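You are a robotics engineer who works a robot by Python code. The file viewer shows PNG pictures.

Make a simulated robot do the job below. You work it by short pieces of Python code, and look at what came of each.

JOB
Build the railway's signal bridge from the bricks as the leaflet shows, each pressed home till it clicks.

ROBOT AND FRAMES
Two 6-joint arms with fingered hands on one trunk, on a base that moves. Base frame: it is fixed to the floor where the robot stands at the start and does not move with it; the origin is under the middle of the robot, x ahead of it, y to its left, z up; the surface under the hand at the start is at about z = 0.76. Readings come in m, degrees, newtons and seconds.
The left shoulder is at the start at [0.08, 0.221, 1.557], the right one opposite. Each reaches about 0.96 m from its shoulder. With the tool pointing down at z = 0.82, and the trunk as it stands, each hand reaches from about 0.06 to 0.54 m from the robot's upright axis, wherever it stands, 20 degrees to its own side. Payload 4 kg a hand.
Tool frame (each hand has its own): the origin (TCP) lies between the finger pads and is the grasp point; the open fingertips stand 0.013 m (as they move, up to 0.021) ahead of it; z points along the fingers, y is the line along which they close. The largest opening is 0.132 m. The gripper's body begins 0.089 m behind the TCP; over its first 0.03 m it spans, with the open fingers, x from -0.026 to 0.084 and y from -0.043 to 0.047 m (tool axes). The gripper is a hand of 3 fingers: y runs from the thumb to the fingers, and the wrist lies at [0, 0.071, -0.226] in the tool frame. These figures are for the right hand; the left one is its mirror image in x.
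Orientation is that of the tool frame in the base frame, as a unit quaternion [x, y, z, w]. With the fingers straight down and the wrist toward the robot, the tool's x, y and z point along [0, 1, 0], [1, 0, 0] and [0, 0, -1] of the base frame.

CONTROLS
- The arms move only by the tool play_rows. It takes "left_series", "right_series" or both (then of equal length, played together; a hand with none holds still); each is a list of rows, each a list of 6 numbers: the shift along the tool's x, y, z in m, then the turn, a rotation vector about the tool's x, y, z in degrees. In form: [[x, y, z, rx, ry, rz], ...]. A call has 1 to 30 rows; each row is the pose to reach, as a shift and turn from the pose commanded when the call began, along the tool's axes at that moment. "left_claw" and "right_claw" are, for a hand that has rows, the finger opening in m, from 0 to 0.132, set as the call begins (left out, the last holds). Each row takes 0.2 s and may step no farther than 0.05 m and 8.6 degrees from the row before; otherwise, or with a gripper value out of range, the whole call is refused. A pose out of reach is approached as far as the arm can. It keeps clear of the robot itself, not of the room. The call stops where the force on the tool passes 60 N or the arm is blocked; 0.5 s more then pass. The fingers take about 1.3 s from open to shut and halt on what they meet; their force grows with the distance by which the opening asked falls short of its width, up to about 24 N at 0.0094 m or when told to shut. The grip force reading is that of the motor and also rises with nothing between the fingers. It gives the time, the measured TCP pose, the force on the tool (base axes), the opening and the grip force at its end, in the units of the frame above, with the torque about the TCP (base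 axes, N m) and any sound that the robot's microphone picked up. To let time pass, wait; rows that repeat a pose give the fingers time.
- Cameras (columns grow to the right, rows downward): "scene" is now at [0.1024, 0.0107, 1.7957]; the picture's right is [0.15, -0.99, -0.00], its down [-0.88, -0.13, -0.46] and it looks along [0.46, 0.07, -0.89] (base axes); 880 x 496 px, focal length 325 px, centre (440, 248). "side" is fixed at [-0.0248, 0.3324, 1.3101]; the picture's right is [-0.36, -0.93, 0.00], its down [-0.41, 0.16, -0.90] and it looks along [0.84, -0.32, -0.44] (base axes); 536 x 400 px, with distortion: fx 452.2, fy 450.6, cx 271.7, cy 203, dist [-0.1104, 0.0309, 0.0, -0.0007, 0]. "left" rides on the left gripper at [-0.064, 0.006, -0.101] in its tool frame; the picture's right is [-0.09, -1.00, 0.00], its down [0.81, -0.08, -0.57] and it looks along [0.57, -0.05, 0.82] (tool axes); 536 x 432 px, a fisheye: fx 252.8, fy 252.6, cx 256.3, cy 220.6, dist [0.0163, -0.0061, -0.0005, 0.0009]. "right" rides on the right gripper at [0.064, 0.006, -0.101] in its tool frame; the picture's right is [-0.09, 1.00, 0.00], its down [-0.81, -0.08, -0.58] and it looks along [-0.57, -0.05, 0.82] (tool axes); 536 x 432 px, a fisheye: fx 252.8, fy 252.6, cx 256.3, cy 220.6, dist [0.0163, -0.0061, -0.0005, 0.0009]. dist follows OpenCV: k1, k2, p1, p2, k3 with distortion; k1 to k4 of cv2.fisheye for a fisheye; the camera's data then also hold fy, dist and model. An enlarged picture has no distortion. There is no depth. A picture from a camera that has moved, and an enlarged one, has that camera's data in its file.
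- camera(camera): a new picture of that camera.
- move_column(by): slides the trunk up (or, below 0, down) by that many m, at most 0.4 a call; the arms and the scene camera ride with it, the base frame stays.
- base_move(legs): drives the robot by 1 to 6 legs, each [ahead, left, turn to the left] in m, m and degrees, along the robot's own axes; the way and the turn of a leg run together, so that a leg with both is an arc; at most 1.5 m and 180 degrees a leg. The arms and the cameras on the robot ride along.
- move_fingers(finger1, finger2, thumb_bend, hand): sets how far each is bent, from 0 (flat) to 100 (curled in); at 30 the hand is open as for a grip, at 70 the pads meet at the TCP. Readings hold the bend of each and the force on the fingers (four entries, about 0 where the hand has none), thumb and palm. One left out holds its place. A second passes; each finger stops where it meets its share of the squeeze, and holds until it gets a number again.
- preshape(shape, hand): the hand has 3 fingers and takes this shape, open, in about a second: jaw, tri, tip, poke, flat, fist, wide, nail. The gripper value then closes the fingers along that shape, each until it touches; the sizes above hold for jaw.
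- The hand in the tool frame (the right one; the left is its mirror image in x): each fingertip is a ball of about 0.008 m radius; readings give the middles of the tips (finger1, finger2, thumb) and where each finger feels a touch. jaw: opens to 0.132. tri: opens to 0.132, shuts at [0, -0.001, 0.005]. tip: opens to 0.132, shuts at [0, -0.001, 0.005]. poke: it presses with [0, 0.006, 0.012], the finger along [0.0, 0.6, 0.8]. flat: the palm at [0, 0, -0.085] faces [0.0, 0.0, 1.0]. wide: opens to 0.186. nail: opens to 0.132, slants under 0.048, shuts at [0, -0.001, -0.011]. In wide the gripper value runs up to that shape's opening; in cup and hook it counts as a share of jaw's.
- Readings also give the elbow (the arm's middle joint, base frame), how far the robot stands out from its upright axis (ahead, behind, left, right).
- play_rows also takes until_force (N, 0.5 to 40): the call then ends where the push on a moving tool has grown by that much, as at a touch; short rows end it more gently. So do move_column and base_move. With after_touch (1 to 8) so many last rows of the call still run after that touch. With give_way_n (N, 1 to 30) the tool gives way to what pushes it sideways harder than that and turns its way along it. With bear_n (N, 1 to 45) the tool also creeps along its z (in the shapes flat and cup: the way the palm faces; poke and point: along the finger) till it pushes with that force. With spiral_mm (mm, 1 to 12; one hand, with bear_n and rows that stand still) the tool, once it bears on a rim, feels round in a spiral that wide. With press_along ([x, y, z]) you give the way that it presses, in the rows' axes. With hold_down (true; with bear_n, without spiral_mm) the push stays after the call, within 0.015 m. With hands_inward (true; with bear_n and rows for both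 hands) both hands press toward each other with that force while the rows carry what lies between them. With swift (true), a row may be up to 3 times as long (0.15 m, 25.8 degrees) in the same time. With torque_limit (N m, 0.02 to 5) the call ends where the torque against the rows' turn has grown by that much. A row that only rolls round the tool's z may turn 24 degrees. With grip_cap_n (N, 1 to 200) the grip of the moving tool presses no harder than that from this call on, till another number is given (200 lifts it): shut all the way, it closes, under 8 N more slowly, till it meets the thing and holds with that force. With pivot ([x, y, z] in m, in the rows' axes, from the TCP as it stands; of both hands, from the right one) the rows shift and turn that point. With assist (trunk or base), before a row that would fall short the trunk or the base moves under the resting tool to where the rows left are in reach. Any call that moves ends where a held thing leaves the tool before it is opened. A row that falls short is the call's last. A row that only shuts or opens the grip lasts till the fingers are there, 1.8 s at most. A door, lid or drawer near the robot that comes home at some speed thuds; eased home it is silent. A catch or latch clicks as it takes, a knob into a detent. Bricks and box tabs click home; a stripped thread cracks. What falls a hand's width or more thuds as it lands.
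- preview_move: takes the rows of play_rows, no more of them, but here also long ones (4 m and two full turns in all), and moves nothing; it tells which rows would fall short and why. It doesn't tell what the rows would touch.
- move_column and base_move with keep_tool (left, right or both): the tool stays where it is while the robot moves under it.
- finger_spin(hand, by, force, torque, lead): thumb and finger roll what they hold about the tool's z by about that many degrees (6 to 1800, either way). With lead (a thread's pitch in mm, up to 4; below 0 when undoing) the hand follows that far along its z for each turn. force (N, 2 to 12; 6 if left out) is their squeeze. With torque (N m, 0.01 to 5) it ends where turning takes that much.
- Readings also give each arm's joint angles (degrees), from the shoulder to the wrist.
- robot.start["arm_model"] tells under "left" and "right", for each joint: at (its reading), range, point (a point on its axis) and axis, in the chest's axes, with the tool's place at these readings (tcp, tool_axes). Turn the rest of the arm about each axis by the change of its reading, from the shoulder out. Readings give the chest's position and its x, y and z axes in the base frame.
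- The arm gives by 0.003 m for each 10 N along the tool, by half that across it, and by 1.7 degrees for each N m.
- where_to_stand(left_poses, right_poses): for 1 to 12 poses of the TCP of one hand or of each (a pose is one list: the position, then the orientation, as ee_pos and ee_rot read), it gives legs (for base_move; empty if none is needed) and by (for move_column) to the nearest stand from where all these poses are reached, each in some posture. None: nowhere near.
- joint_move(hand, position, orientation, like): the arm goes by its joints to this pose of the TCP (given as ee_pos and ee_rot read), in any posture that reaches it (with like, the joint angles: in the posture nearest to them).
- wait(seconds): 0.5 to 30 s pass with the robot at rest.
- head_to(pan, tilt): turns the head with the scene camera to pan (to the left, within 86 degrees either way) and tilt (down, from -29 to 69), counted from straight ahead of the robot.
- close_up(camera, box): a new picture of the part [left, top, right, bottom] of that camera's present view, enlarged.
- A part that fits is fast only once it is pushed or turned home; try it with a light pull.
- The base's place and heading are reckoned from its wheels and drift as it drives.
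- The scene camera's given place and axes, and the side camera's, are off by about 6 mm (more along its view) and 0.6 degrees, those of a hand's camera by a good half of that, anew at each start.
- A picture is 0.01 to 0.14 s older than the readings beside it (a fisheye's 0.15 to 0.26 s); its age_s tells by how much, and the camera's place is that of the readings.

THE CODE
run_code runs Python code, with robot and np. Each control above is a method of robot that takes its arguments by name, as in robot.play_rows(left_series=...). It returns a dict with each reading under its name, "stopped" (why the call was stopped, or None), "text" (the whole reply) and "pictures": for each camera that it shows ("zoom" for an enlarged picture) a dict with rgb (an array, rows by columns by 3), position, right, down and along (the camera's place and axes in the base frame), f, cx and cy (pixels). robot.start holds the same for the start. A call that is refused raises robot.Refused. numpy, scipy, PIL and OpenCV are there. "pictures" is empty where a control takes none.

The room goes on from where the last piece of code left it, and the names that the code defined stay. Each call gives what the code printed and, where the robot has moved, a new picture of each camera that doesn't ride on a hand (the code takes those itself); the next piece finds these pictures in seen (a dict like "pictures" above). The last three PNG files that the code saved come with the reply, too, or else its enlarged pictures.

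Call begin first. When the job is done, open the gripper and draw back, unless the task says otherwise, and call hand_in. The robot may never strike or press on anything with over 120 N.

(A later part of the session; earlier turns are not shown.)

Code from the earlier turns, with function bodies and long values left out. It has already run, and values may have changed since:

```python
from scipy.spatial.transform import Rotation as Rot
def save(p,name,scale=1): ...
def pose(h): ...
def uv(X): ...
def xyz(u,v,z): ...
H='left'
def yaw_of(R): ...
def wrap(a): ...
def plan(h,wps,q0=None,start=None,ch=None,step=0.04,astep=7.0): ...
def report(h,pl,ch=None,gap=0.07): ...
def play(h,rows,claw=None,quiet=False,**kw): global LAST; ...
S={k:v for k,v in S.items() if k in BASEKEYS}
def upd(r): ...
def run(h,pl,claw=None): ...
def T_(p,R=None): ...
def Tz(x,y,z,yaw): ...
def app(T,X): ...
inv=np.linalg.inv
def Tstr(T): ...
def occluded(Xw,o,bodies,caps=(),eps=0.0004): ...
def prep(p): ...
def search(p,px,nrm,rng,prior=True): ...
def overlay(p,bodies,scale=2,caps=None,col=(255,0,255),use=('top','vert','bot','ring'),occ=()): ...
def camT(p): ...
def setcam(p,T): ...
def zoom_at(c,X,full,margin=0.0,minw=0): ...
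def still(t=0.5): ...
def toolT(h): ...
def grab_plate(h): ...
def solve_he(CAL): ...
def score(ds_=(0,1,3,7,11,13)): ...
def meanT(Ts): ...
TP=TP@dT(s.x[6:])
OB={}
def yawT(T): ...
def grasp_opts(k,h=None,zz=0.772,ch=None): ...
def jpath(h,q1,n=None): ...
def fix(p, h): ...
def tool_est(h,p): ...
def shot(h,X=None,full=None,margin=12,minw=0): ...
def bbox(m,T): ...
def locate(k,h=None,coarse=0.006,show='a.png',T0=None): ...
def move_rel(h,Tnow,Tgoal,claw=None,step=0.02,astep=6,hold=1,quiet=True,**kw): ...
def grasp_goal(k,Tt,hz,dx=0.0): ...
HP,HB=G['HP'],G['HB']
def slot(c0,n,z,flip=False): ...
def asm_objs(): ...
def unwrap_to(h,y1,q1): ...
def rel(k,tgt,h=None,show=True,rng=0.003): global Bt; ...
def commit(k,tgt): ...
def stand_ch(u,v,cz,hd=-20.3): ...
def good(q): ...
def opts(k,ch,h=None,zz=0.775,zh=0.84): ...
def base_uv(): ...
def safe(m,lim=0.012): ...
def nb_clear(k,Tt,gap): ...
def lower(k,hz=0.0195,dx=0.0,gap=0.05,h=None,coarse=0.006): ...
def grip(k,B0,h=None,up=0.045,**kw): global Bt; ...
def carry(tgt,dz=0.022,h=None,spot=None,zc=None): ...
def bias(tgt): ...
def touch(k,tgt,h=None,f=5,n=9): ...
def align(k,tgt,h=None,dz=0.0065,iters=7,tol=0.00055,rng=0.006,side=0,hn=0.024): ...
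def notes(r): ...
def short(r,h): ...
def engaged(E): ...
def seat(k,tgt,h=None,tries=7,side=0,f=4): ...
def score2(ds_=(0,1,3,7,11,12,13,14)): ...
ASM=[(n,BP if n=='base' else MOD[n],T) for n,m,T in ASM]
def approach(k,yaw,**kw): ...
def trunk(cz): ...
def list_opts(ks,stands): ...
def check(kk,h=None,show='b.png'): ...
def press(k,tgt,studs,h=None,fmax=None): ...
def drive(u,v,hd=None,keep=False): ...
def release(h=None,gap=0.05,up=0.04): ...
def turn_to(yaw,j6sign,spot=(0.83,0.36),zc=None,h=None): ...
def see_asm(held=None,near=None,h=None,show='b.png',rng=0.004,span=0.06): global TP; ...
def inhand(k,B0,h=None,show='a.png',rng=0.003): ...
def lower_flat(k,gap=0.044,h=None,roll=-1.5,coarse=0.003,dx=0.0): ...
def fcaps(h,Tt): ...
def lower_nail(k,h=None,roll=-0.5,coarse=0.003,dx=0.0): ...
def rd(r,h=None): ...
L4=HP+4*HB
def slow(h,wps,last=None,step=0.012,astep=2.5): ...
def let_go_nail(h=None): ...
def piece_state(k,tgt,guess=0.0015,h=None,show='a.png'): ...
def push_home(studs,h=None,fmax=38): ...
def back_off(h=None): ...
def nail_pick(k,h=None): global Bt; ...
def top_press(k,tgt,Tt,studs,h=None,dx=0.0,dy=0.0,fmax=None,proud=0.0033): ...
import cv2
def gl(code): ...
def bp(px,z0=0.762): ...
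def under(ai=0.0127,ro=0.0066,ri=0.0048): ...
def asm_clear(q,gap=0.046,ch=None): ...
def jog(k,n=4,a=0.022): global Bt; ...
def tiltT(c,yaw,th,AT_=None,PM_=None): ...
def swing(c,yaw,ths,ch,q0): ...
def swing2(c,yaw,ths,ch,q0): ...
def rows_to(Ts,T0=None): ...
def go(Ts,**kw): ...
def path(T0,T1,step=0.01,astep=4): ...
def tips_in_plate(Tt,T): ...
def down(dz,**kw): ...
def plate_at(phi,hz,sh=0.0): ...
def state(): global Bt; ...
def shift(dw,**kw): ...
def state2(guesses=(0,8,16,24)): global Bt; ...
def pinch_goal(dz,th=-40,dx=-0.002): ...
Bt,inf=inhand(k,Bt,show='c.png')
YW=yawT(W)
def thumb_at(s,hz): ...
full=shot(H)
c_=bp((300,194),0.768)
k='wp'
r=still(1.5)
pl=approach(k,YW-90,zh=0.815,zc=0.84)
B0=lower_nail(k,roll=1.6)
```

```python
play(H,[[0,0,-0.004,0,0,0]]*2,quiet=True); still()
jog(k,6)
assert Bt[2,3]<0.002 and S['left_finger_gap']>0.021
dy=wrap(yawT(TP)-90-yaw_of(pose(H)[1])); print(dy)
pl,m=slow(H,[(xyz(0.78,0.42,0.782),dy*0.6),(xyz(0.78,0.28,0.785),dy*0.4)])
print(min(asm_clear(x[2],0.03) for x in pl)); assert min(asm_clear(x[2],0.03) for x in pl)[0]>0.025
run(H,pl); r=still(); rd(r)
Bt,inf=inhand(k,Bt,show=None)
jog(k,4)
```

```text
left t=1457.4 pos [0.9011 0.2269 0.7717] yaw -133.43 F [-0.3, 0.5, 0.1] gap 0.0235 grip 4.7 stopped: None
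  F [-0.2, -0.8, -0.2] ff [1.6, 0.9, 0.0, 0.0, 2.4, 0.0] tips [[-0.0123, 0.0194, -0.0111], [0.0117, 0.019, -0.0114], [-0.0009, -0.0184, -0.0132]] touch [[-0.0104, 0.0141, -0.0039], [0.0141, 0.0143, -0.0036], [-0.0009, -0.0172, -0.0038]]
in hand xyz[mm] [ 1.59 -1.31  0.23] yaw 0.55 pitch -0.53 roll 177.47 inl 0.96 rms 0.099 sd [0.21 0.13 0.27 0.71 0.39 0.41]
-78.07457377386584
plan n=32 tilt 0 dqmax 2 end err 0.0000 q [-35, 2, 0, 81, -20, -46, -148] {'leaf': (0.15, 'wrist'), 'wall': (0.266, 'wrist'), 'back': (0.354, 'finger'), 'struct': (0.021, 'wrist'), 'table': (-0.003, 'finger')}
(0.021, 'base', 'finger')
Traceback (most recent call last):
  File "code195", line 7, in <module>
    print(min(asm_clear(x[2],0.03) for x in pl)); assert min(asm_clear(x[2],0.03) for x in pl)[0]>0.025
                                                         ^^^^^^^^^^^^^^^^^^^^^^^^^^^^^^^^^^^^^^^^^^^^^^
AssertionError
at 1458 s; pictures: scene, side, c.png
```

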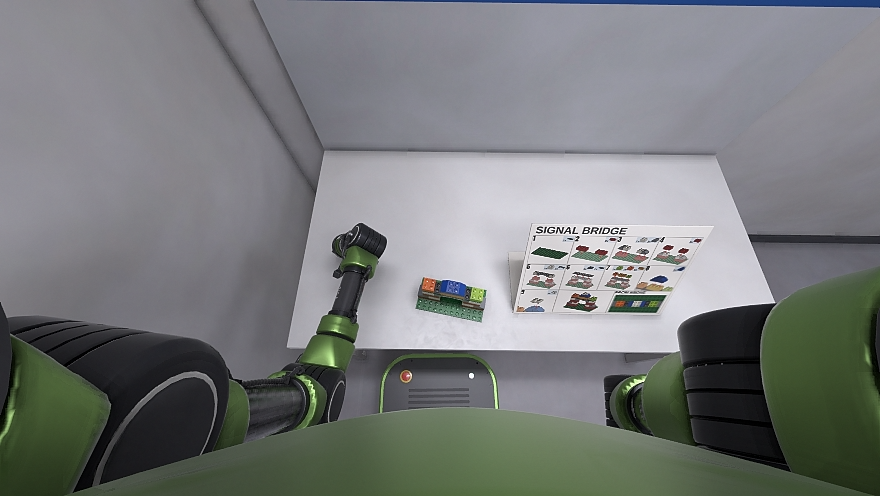

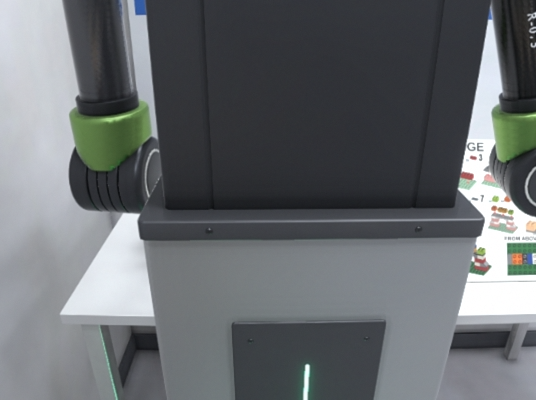

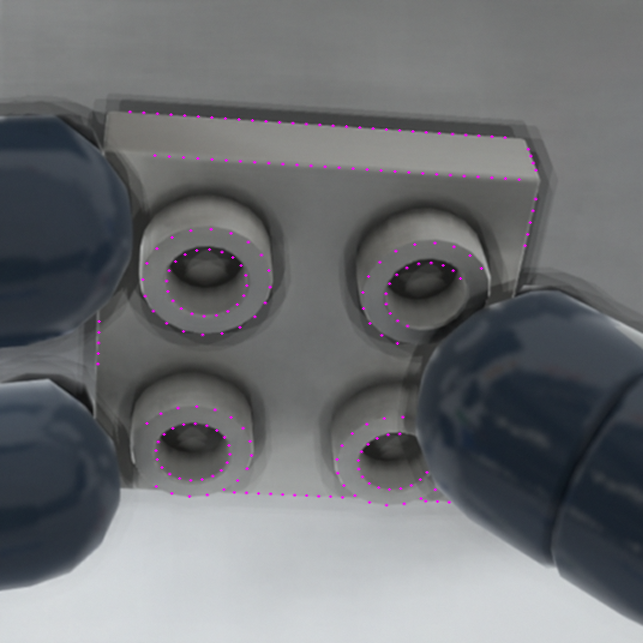

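```python
pl,m=slow(H,[(xyz(0.80,0.42,0.782),dy*0.6),(xyz(0.80,0.28,0.785),dy*0.4)])
print(min(asm_clear(x[2],0.03) for x in pl)); assert min(asm_clear(x[2],0.03) for x in pl)[0]>0.025
run(H,pl); r=still(); rd(r)
Bt,inf=inhand(k,Bt,show=None)
jog(k,4)
```

```text
plan n=32 tilt 0 dqmax 2 end err 0.0000 q [-34, 4, 0, 77, -19, -45, -150] {'leaf': (0.152, 'wrist'), 'wall': (0.266, 'wrist'), 'back': (0.334, 'finger'), 'struct': (0.038, 'wrist'), 'table': (-0.003, 'finger')}
(0.041, 'base', 'finger')
left t=1465.4 pos [ 0.847  -0.0257  0.7873] yaw 148.41 F [0.3, 0.6, 0.6] gap 0.0235 grip 5.4 stopped: None
  F [0.0, -0.1, -0.4] ff [1.5, 0.9, 0.0, 0.1, 2.3, 0.0] tips [[-0.0123, 0.0194, -0.0111], [0.0117, 0.019, -0.0114], [-0.0009, -0.0184, -0.0132]] touch [[-0.0101, 0.0142, -0.004], [0.0136, 0.0136, -0.0029], [-0.0003, -0.0164, -0.0042]]
in hand xyz[mm] [ 1.65 -1.21  0.29] yaw 0.67 pitch 0.37 roll 176.92 inl 0.97 rms 0.074 sd [0.21 0.13 0.27 0.66 0.36 0.38]
left t=1469.6 pos [ 0.849  -0.0227  0.7837] yaw 148.41 F [-0.2, 0.3, -0.1] gap 0.0225 grip 4.7 stopped: None
  F [0.3, -0.3, -0.4] ff [2.0, 1.3, 0.0, 0.0, 3.5, 0.0] tips [[-0.0123, 0.0194, -0.0111], [0.0124, 0.0186, -0.0102], [-0.0009, -0.0184, -0.0132]] touch [[-0.0101, 0.0137, -0.0038], [0.0133, 0.014, -0.0028], [-0.0005, -0.0169, -0.0027]]
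in hand xyz[mm] [ 1.5  -1.06  0.9 ] yaw 0.73 pitch -1.37 roll 177.93 inl 0.99 rms 0.067 sd [0.23 0.13 0.29 0.67 0.38 0.41]
at 1470 s; pictures: scene, side, c.png
```

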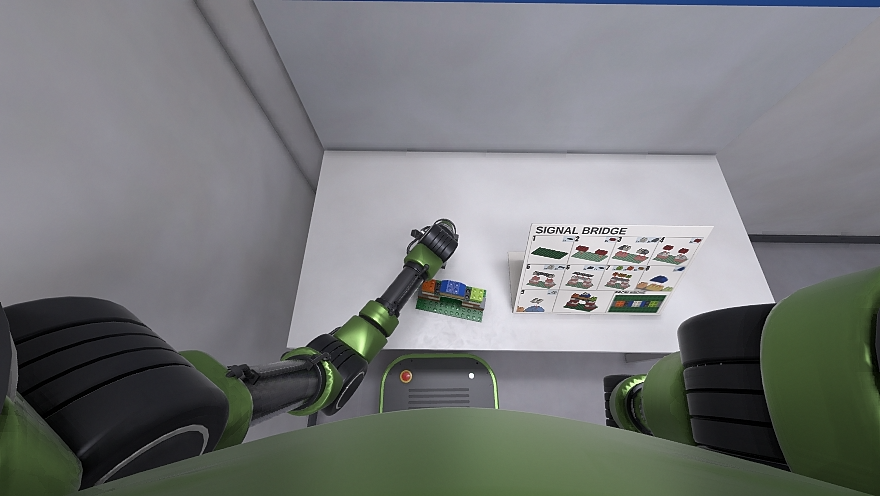

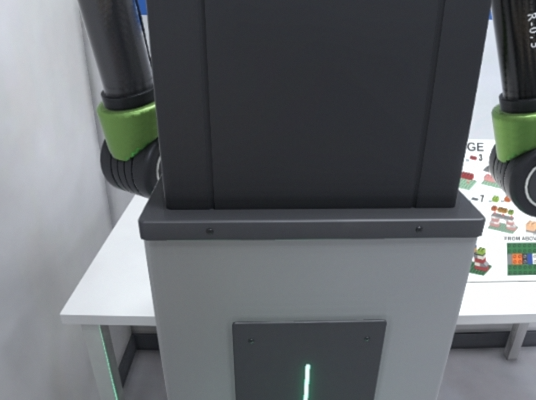

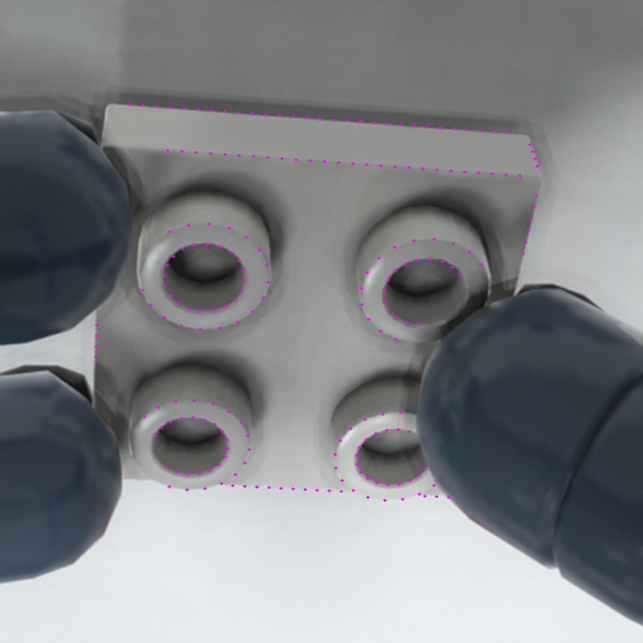

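```python
tgt=slot(5,2,L4+HP+2*HB)
goal=TP@tgt@T_([0,0,0.017])@inv(Bt); G_=goal[:3,3]
dy=wrap(yaw_of(Rot.from_matrix(goal[:3,:3]))-yaw_of(pose(H)[1])); print(dy,G_)
pl,m=slow(H,[(xyz(0.775,0.27,0.84),0),(xyz(0.73,0.26,0.914),dy),(np.r_[G_[:2],0.914],0),(G_,0)],step=0.010)
ac=[asm_clear(x[2],0.03) for x in pl]; print(min(ac[:-9]),[a[0] for a in ac]); assert min(ac[:-9])[0]>0.015
run(H,pl); r=still(); rd(r)
Tt,E,q=rel(k,tgt,rng=0.006)
```

```text
0.7076515375770782 [0.7079 0.0008 0.907 ]
plan n=24 tilt 0 dqmax 2 end err 0.0000 q [-51, -11, 0, 114, -25, -72, -139] {'leaf': (0.131, 'wrist'), 'wall': (0.249, 'upper'), 'back': (0.338, 'finger'), 'struct': (0.006, 'finger'), 'table': (0.017, 'finger')}
(0.022, 'bsa', 'finger') [0.048, 0.048, 0.049, 0.046, 0.043, 0.04, 0.037, 0.032, 0.028, 0.026, 0.027, 0.025, 0.024, 0.025, 0.022, 0.021, 0.013, 0.007, 0.006, 0.006, 0.006, 0.006, 0.007, 0.0]
left t=1475.5 pos [0.707  0.0008 0.9093] yaw 148.97 F [0.5, 0.1, 0.1] gap 0.0225 grip 4.7 stopped: None
  F [0.1, -0.2, -0.4] ff [1.8, 2.3, 0.0, 0.0, 4.2, 0.0] tips [[-0.0123, 0.0194, -0.0111], [0.0119, 0.0186, -0.0105], [-0.0009, -0.0184, -0.0132]] touch [[-0.0107, 0.0144, -0.0046], [0.0136, 0.0133, -0.0034], [0.0011, -0.0182, -0.0031]]
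held vs slot xyz[mm] [ 1.55 -0.66 18.01] yaw 0.14 pitch 0.34 roll -1.48 | in hand [ 1.55 -1.25  0.76] inl 0.97 0.61
at 1476 s; pictures: scene, side, a.png, b.png
```

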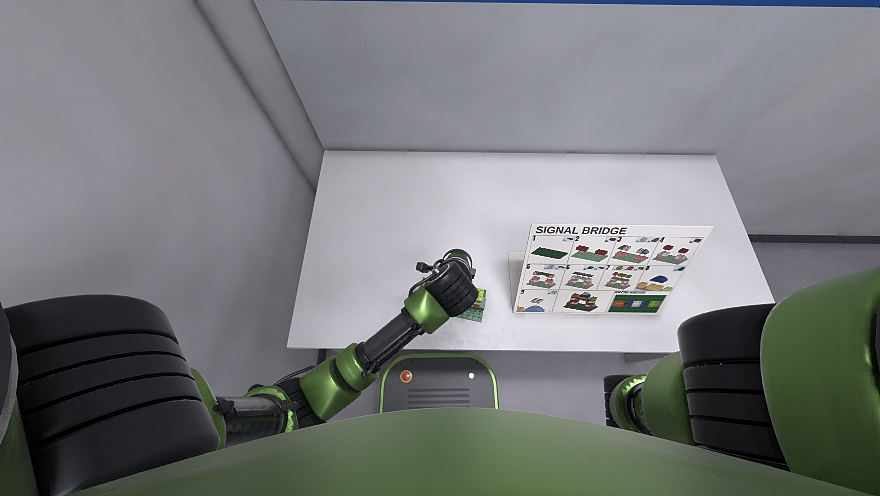

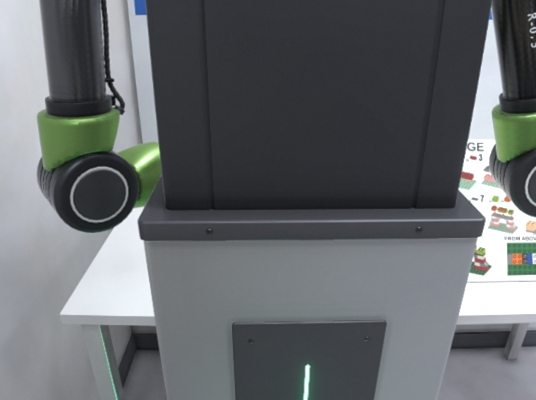

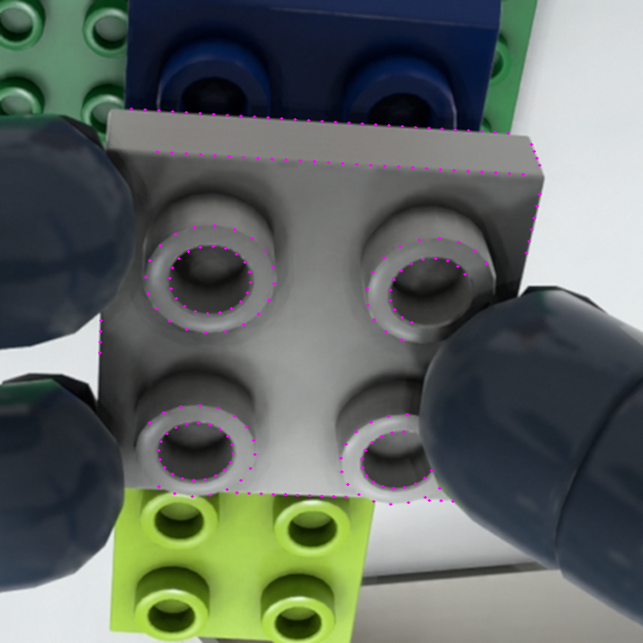

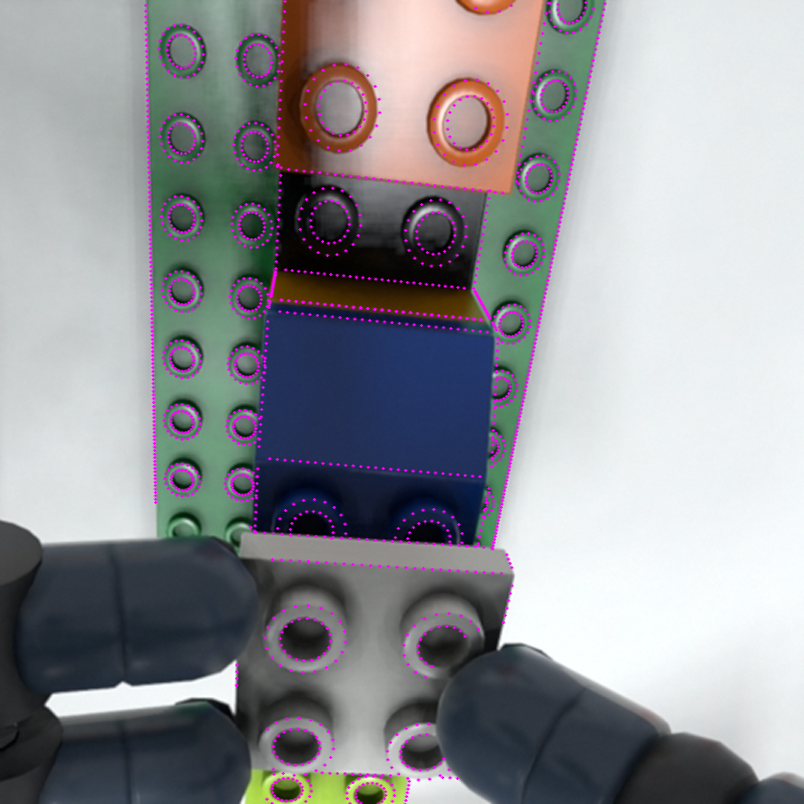

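```python
E=align(k,tgt,tol=0.0007,iters=5)
ok=seat(k,tgt,f=3); print(ok); rd(still())
```

```text
held vs slot xyz[mm] [ 1.57 -0.66 17.96] yaw 0.18 pitch 0.36 roll -1.42 | in hand [ 1.58 -1.24  0.84] inl 0.99 0.61
held vs slot xyz[mm] [0.29 1.22 9.62] yaw 0.31 pitch -0.14 roll 0.21 | in hand [ 1.63 -1.27  0.89] inl 0.98 0.6
held vs slot xyz[mm] [ 0.48 -0.87  6.73] yaw 0.26 pitch -1.29 roll 0.64 | in hand [ 1.68 -1.24  1.  ] inl 0.98 0.6
held vs slot xyz[mm] [0.05 0.11 6.51] yaw -0.22 pitch -0.18 roll -0.21 | in hand [ 1.63 -1.25  0.89] inl 0.98 0.65
held vs slot xyz[mm] [0.07 0.11 6.43] yaw -0.20 pitch -0.17 roll -0.18 | in hand [ 1.64 -1.26  0.9 ] inl 0.98 0.65
left t=1482.7 pos [0.708  0.0001 0.8925] yaw 148.44 F [-0.3, 0.1, -0.6] gap 0.022 grip 4.4 stopped: stopped in row 8 (force)
held vs slot xyz[mm] [ 0.78 -0.27  2.78] yaw 0.37 pitch -0.46 roll 0.15 | in hand [ 1.67 -1.35  0.67] inl 0.95 0.63
True
  F [0.5, -0.3, -0.4] ff [2.5, 1.8, 0.0, 0.0, 4.8, 0.1] tips [[-0.0123, 0.0194, -0.0111], [0.0119, 0.0186, -0.0105], [0.0003, -0.02, -0.0133]] touch [[-0.0124, 0.0137, -0.004], [0.0121, 0.0134, -0.0046], [0.0013, -0.0176, -0.0027]]
at 1484 s; pictures: scene, side, a.png, b.png
```

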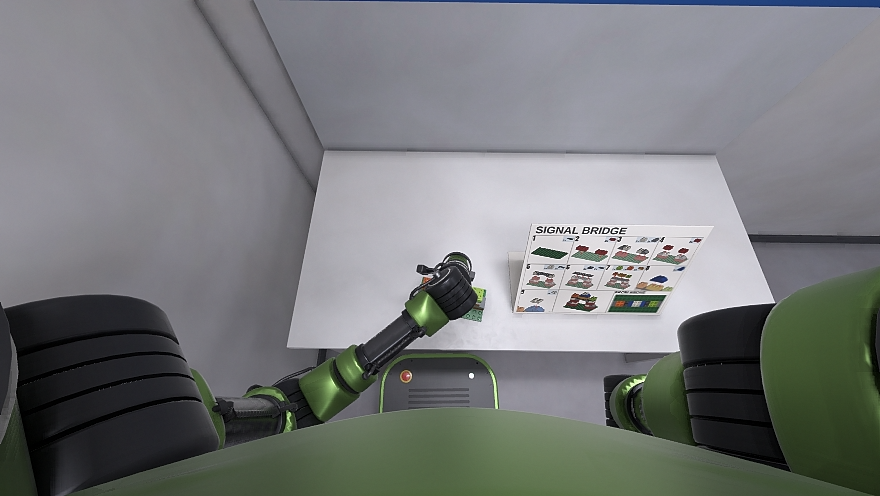

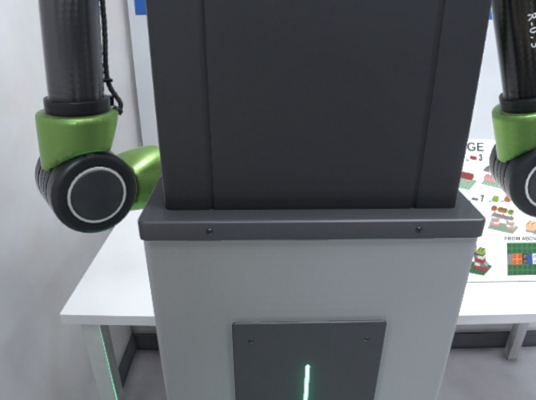

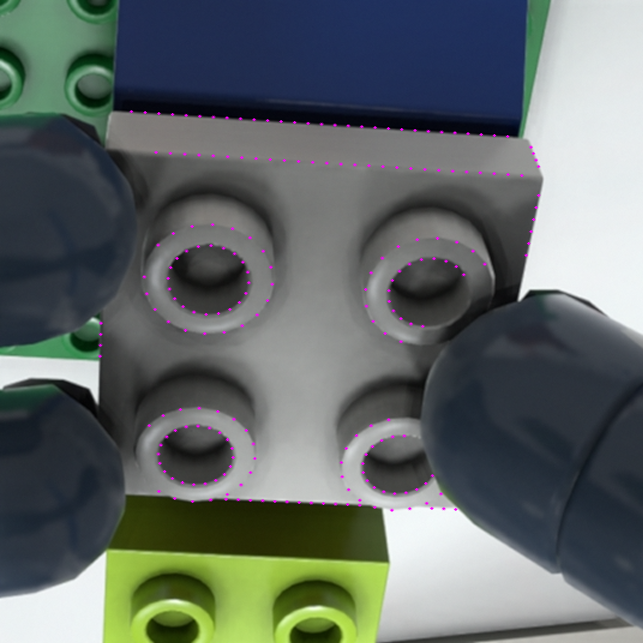

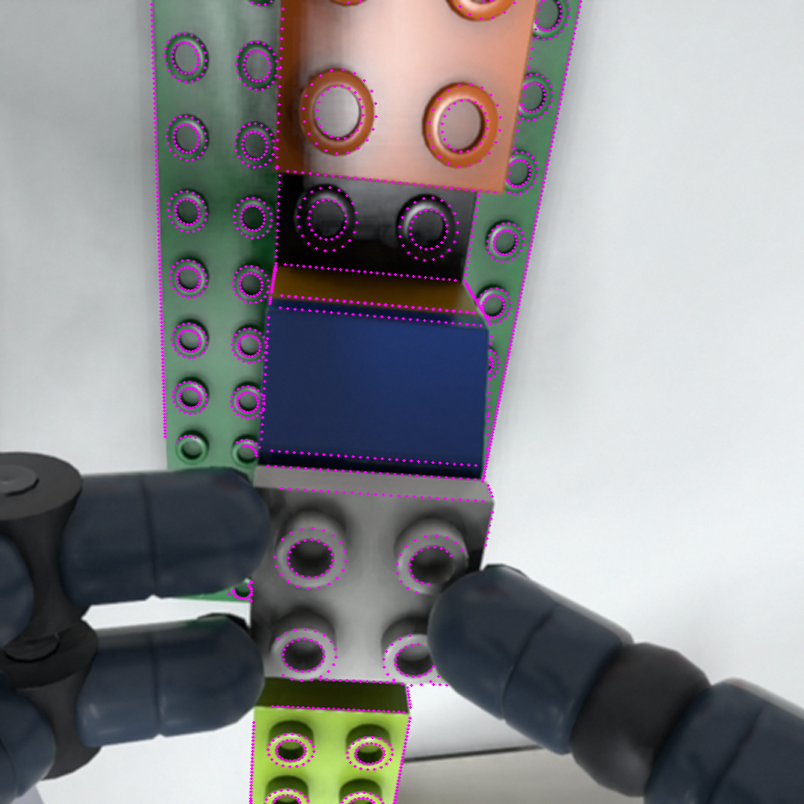

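```python
r=play(H,[[0,0,0.001*i,0,0,0] for i in range(1,5)],until_force=5); r=still(); rd(r)
Tt,E,q=rel(k,tgt)
if E[2,3]<0.0036 and np.hypot(E[0,3],E[1,3])<0.0012:
    let_go_nail()
    Tt,E=piece_state(k,tgt,0.003)
```

```text
left t=1485.3 pos [0.7085 0.0012 0.8921] yaw 148.54 F [-1.1, 0.4, 0.7] gap 0.0233 grip 4.8 stopped: stopped in row 4 (force)
  F [-1.5, -0.8, 0.9] ff [2.6, 2.2, 0.0, 0.0, 4.6, 0.1] tips [[-0.0123, 0.0194, -0.0111], [0.0119, 0.0186, -0.0105], [0.0003, -0.02, -0.0133]] touch [[-0.0107, 0.0134, -0.0044], [0.012, 0.0136, -0.0049], [0.0009, -0.0179, -0.0025]]
held vs slot xyz[mm] [ 0.88 -0.23  2.34] yaw 0.30 pitch -0.01 roll -0.64 | in hand [ 1.68 -1.32  0.16] inl 0.94 0.62
piece wp xyz[mm] [ 0.36 -0.58  2.87] yaw 0.30 pitch 0.60 roll -0.69 0.99 0.58
at 1490 s; pictures: scene, side, b.png, a.png
```

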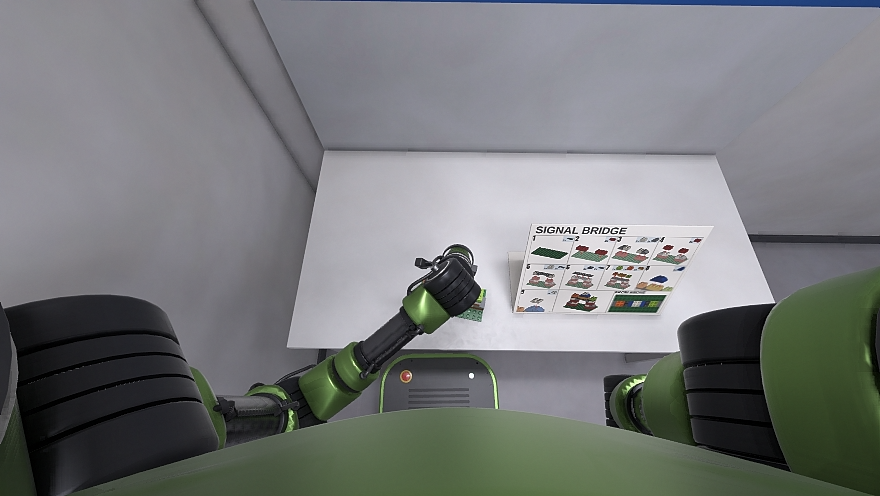

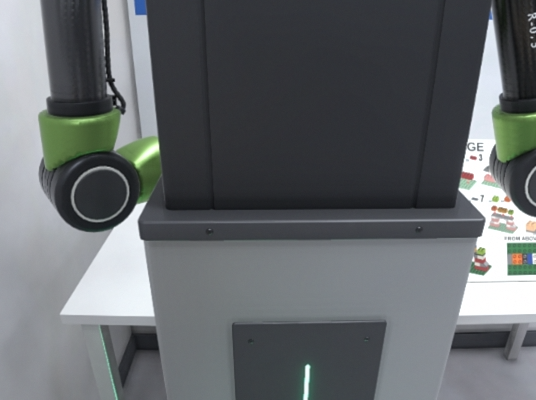

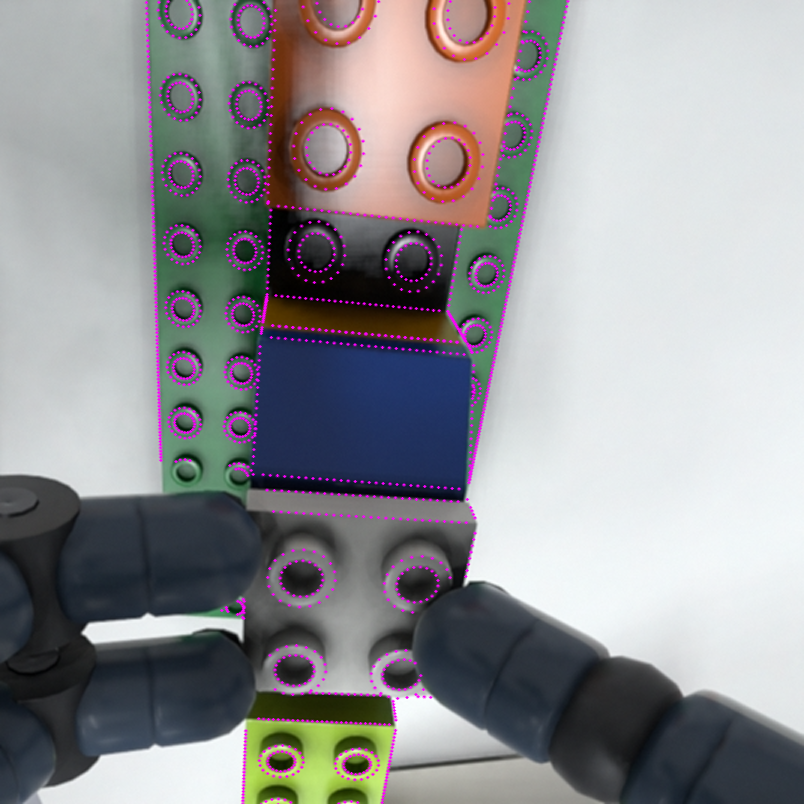

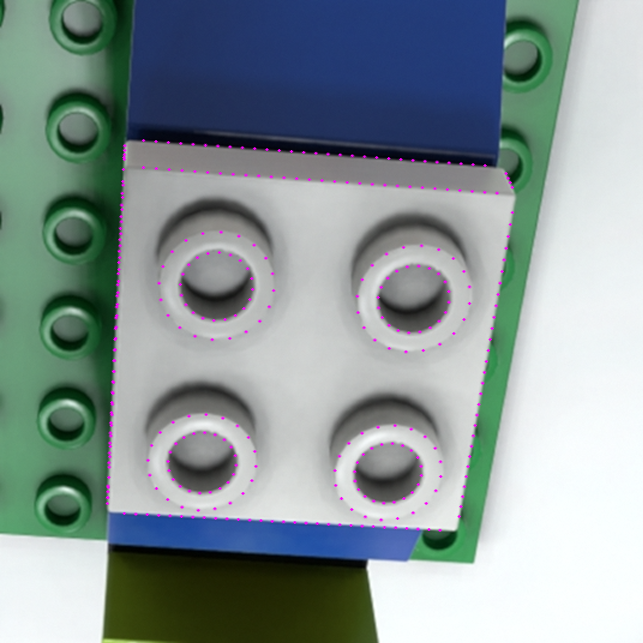

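```python
c=top_press(k,tgt,Tt,4)
Tt,E=piece_state(k,tgt,0)
```

```text
tool over slot [-0.3 -0.3 30.6] 0.59
left t=1502.2 pos [ 0.7101 -0.0023  0.9119] yaw 148.05 F [0.2, 0.2, 3.2] gap 0.0001 grip 13.9 stopped: None
  F [-0.3, 0.3, 1.9] ff [0.0, 0.0, 0.0, 0.1, 0.0, 0.1] tips [[-0.0122, 0.001, 0.0038], [0.0122, 0.0003, 0.0034], [0.0003, -0.0026, 0.0018]] touch None
[0.7102, -0.0024, 0.9119]
left t=1504.5 pos [ 0.7109 -0.0033  0.9093] yaw 148.05 F [1.0, 2.4, 12.7] gap 0.0001 grip 10.5 stopped: None
   >> heard: click
  F [1.0, 2.4, 12.7] ff [0.0, 0.0, 0.0, 0.0, 0.0, 0.1] tips [[-0.0122, 0.001, 0.0038], [0.0122, 0.0003, 0.0034], [-0.0002, -0.0024, 0.0012]] touch None
  F [1.0, 2.4, 12.7] ff [0.0, 0.0, 0.0, 0.0, 0.0, 0.1] tips [[-0.0122, 0.001, 0.0038], [0.0122, 0.0003, 0.0034], [-0.0002, -0.0024, 0.0012]] touch None
CLICK [1.4, 2.1, 9.9] [0.7109, -0.0034, 0.909]
piece wp xyz[mm] [ 0.52 -0.4  -0.01] yaw 0.54 pitch 0.38 roll 0.35 0.97 0.61
at 1508 s; pictures: scene, side, a.png
```

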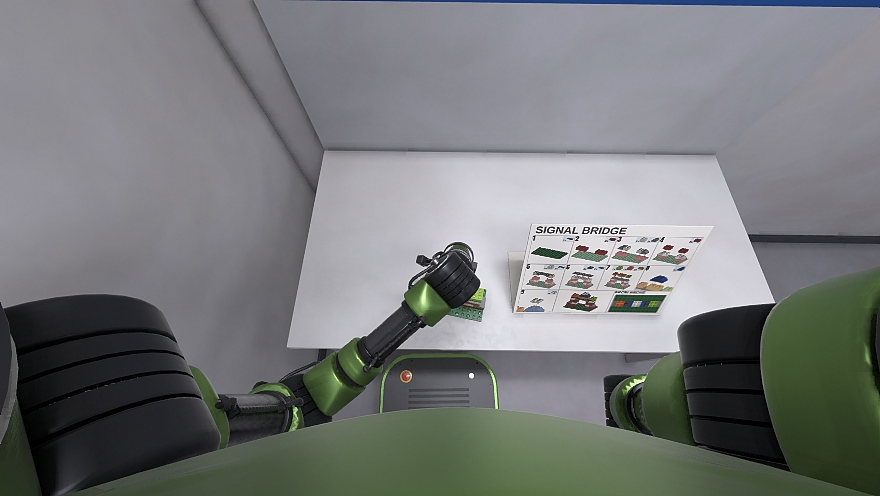

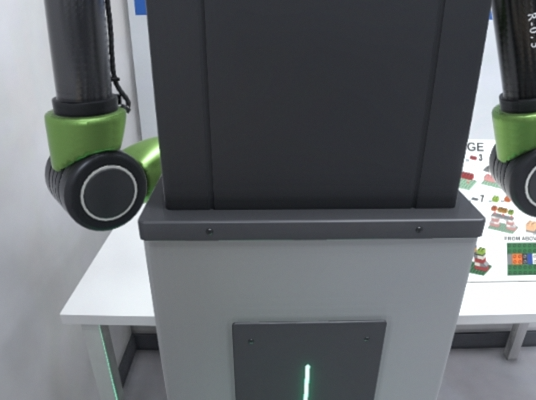

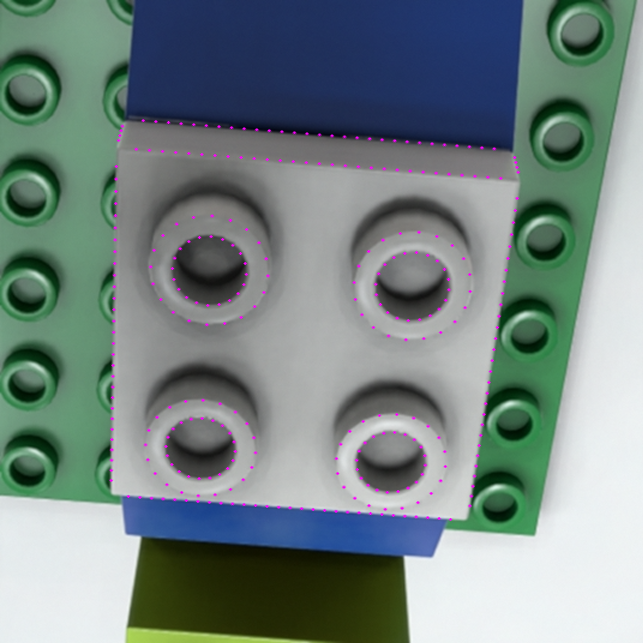

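```python
commit(k,tgt)
p0,R=pose(H)
pl=plan(H,[(np.r_[p0[:2],0.97],0),(xyz(0.66,0.42,0.97),60)]); m=report(H,pl,gap=0.05); assert safe(m); run(H,pl); still()
play(H,[[0]*6]*3,claw=0.132,quiet=True); still(1.0)
drive(0.12,0.20,keep=False)
print(uv(pose(H)[0]),S['left_joint angles'])
y1=yawT(TP); P_=TP[:3,3]-TP[:3,1]*0.16; P_[2]=0.80
dy=wrap(y1-yaw_of(pose(H)[1])); print(dy,uv(P_))
pl=plan(H,[(np.r_[P_[:2],0.95],dy),(P_,0)]); m=report(H,pl,gap=0.132); print(min(asm_clear(x[2],0.132) for x in pl))
```

```text
plan n=11 tilt 0 dqmax 5 end err 0.0000 q [-33, -16, 0, 129, -40, -101, -112] {'leaf': (0.16, 'finger'), 'wall': (0.237, 'upper'), 'back': (0.471, 'finger'), 'struct': (0.037, 'finger'), 'table': (0.175, 'finger')}
left t=1511.0 pos [0.7691 0.1572 0.968 ] yaw -151.85 F [0.0, -0.2, -1.5] gap 0.0505 grip 0.0 stopped: None
base [0.1217 0.2006] -19.4 None hand [0.4616 0.3389 0.9688]
[0.4616 0.3389 0.9688] [-32.8, -16.9, 0.0, 129.4, -39.7, -100.8, -112.2]
30.687391402470496 [0.5059 0.284  0.8   ]
plan n=9 tilt 7 dqmax 8 end err 0.0000 q [-36, -1, 0, 86, -37, -101, -69] {'leaf': (0.17, 'finger'), 'wall': (0.328, 'upper'), 'back': (0.629, 'wrist'), 'struct': (0.09, 'wrist'), 'table': (0.025, 'finger')}
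(0.091, 'wp', 'wrist')
at 1517 s; pictures: scene, side
```

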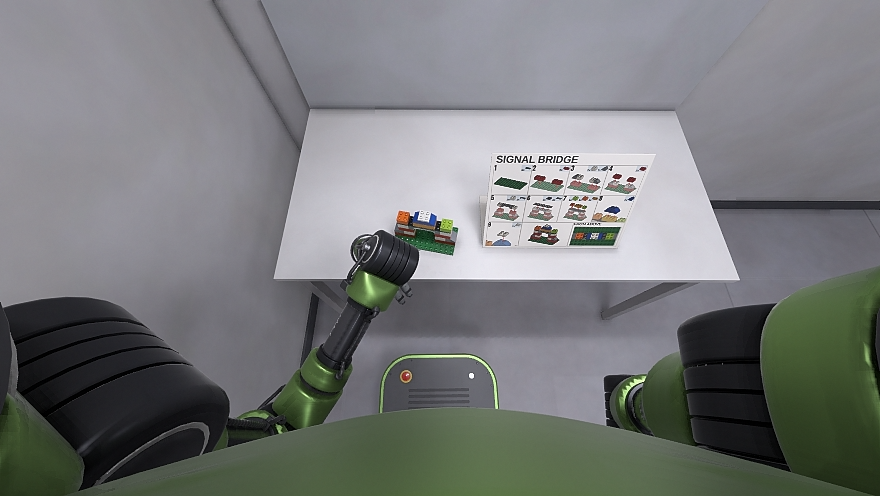

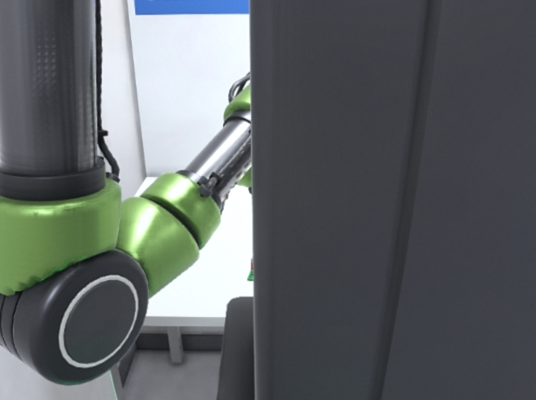

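```python
run(H,pl); still()
full=shot(H); save(full['rgb'],'a.png')
allV=np.concatenate([app(TP@Tl,bbox(m_,np.eye(4))) for _,m_,Tl in ASM])
z=shot(H,allV,full,8); save(cv2.resize(z['rgb'],None,fx=1.8,fy=1.8,interpolation=cv2.INTER_CUBIC),'b.png')
```

```text
left t=1519.3 pos [0.5732 0.0861 0.7956] yaw -121.69 F [0.1, -0.1, 0.3] gap 0.1313 grip 0.1 stopped: None
at 1520 s; pictures: scene, side, a.png, b.png
```

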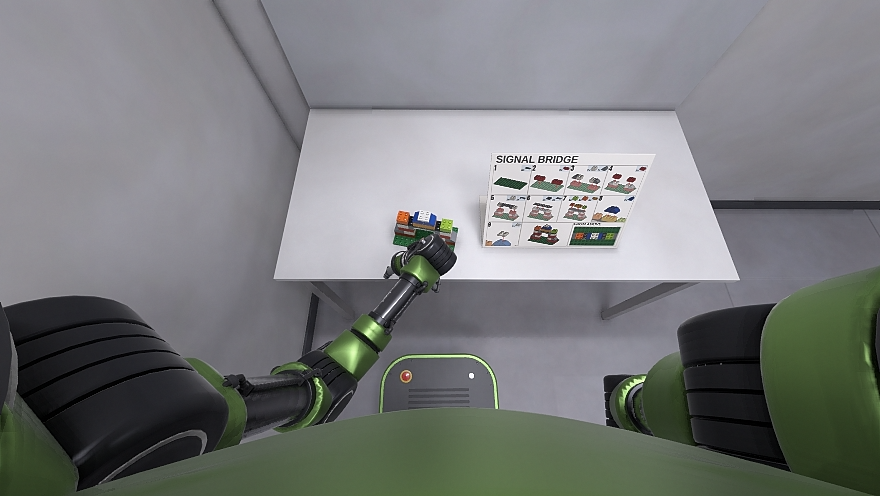

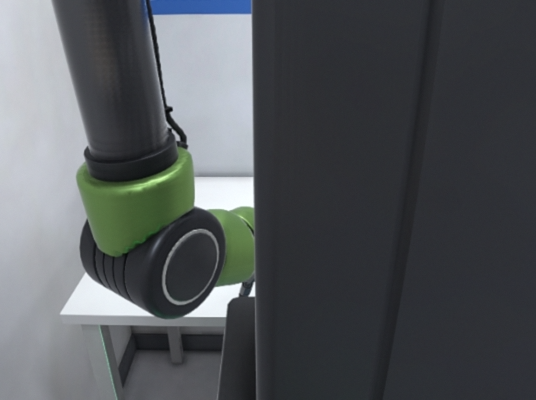

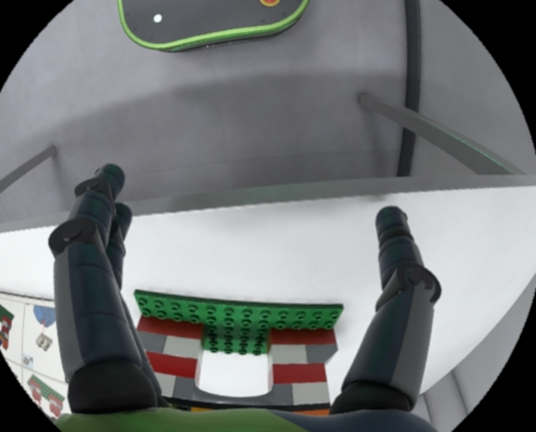

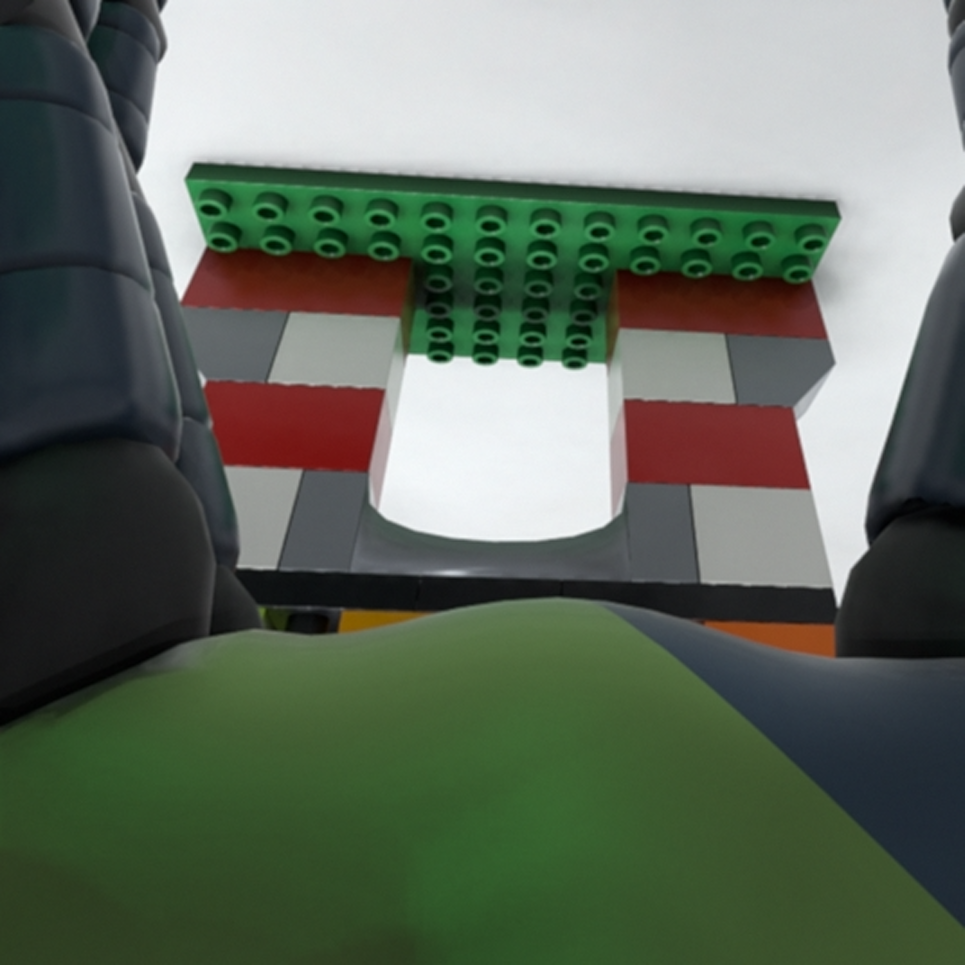

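```python
p0=pose(H)[0]
pl=plan(H,[(np.r_[p0[:2],0.875],0)]); m=report(H,pl,gap=0.132); run(H,pl); still()
full=shot(H)
z=shot(H,allV,full,8); save(cv2.resize(z['rgb'][::-1,::-1].copy(),None,fx=1.8,fy=1.8,interpolation=cv2.INTER_CUBIC),'a.png')
upV=np.concatenate([app(TP@Tl,bbox(m_,np.eye(4))) for n_,m_,Tl in ASM if n_ in('yellow','wp','k2','bsa','bsb')])
z=shot(H,upV,full,14); save(cv2.resize(z['rgb'][::-1,::-1].copy(),None,fx=1.6,fy=1.6,interpolation=cv2.INTER_CUBIC),'b.png')
```

```text
plan n=2 tilt 0 dqmax 7 end err 0.0000 q [-36, -3, 0, 100, -39, -111, -77] {'leaf': (0.182, 'finger'), 'wall': (0.354, 'upper'), 'back': (0.63, 'wrist'), 'struct': (0.101, 'wrist'), 'table': (0.06, 'finger')}
left t=1520.7 pos [0.5726 0.0836 0.8794] yaw -121.91 F [0.4, -0.1, -0.4] gap 0.1313 grip 0.0 stopped: None
at 1521 s; pictures: scene, side, a.png, b.png
```

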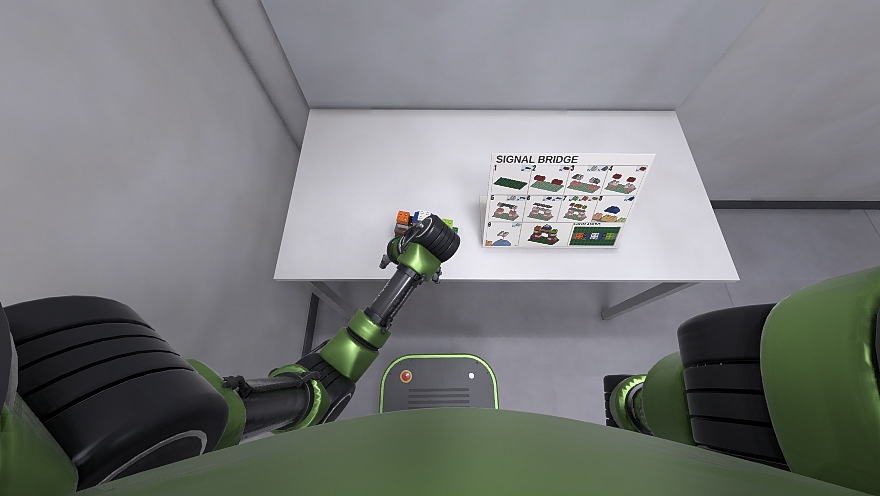

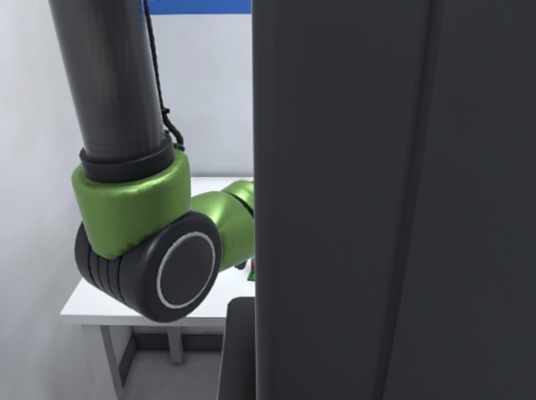

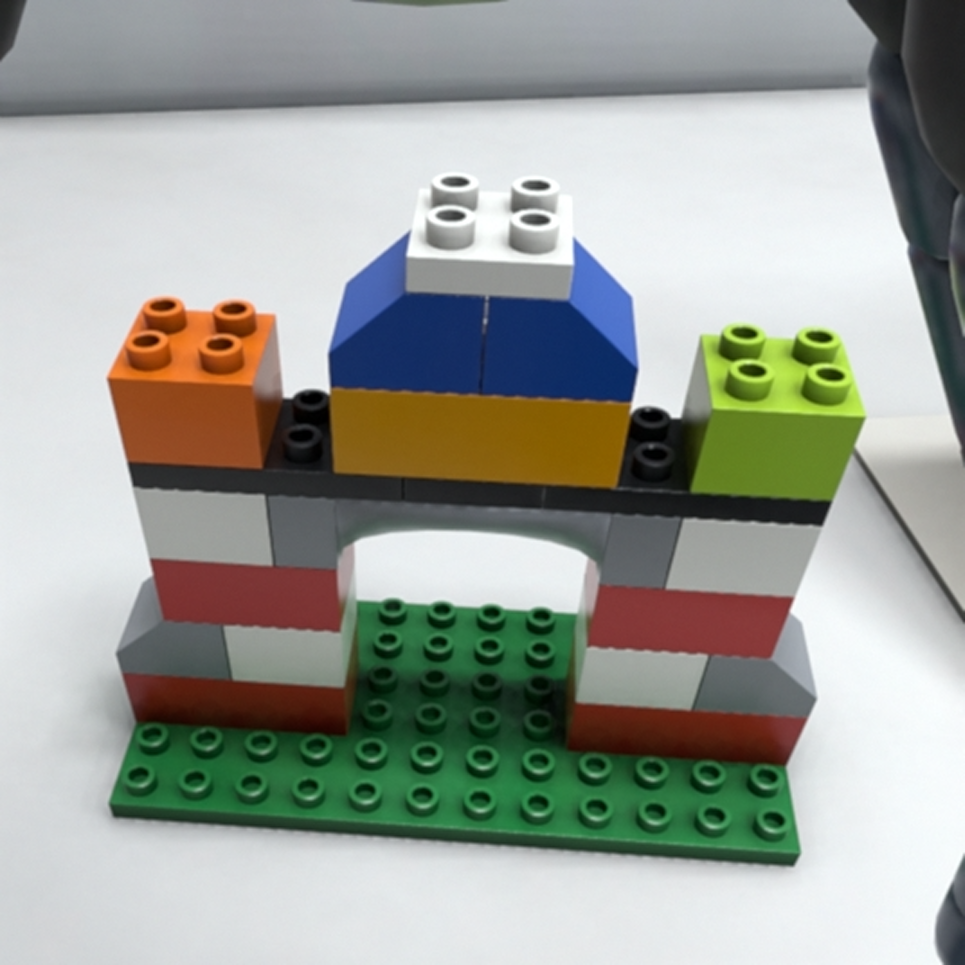

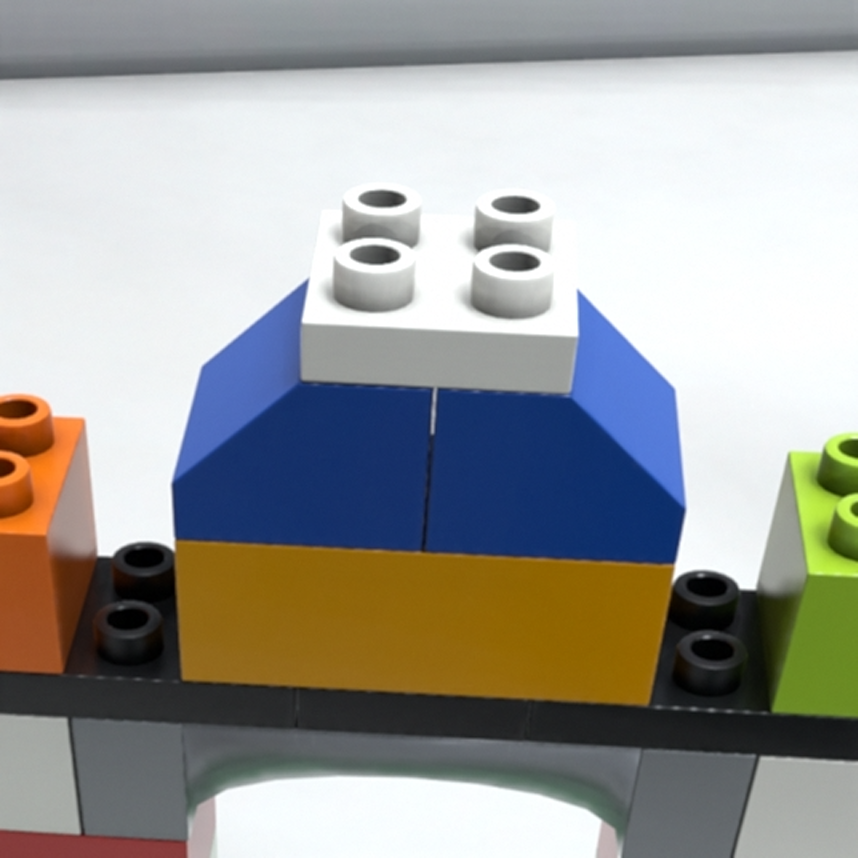

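```python
X_=app(TP@tgt,np.array([[-0.02,-0.016,-0.006],[0.02,-0.016,-0.006],[-0.02,-0.016,0.008],[0.02,-0.016,0.008]]))
z=shot(H,X_,full,3); save(cv2.resize(z['rgb'][::-1,::-1].copy(),None,fx=1.8,fy=1.8,interpolation=cv2.INTER_CUBIC),'a.png'); print(z['f'],np.linalg.norm(X_.mean(0)-z['position']))
```

```text
1999.5 0.22706530695053928
at 1521 s; pictures: a.png
```

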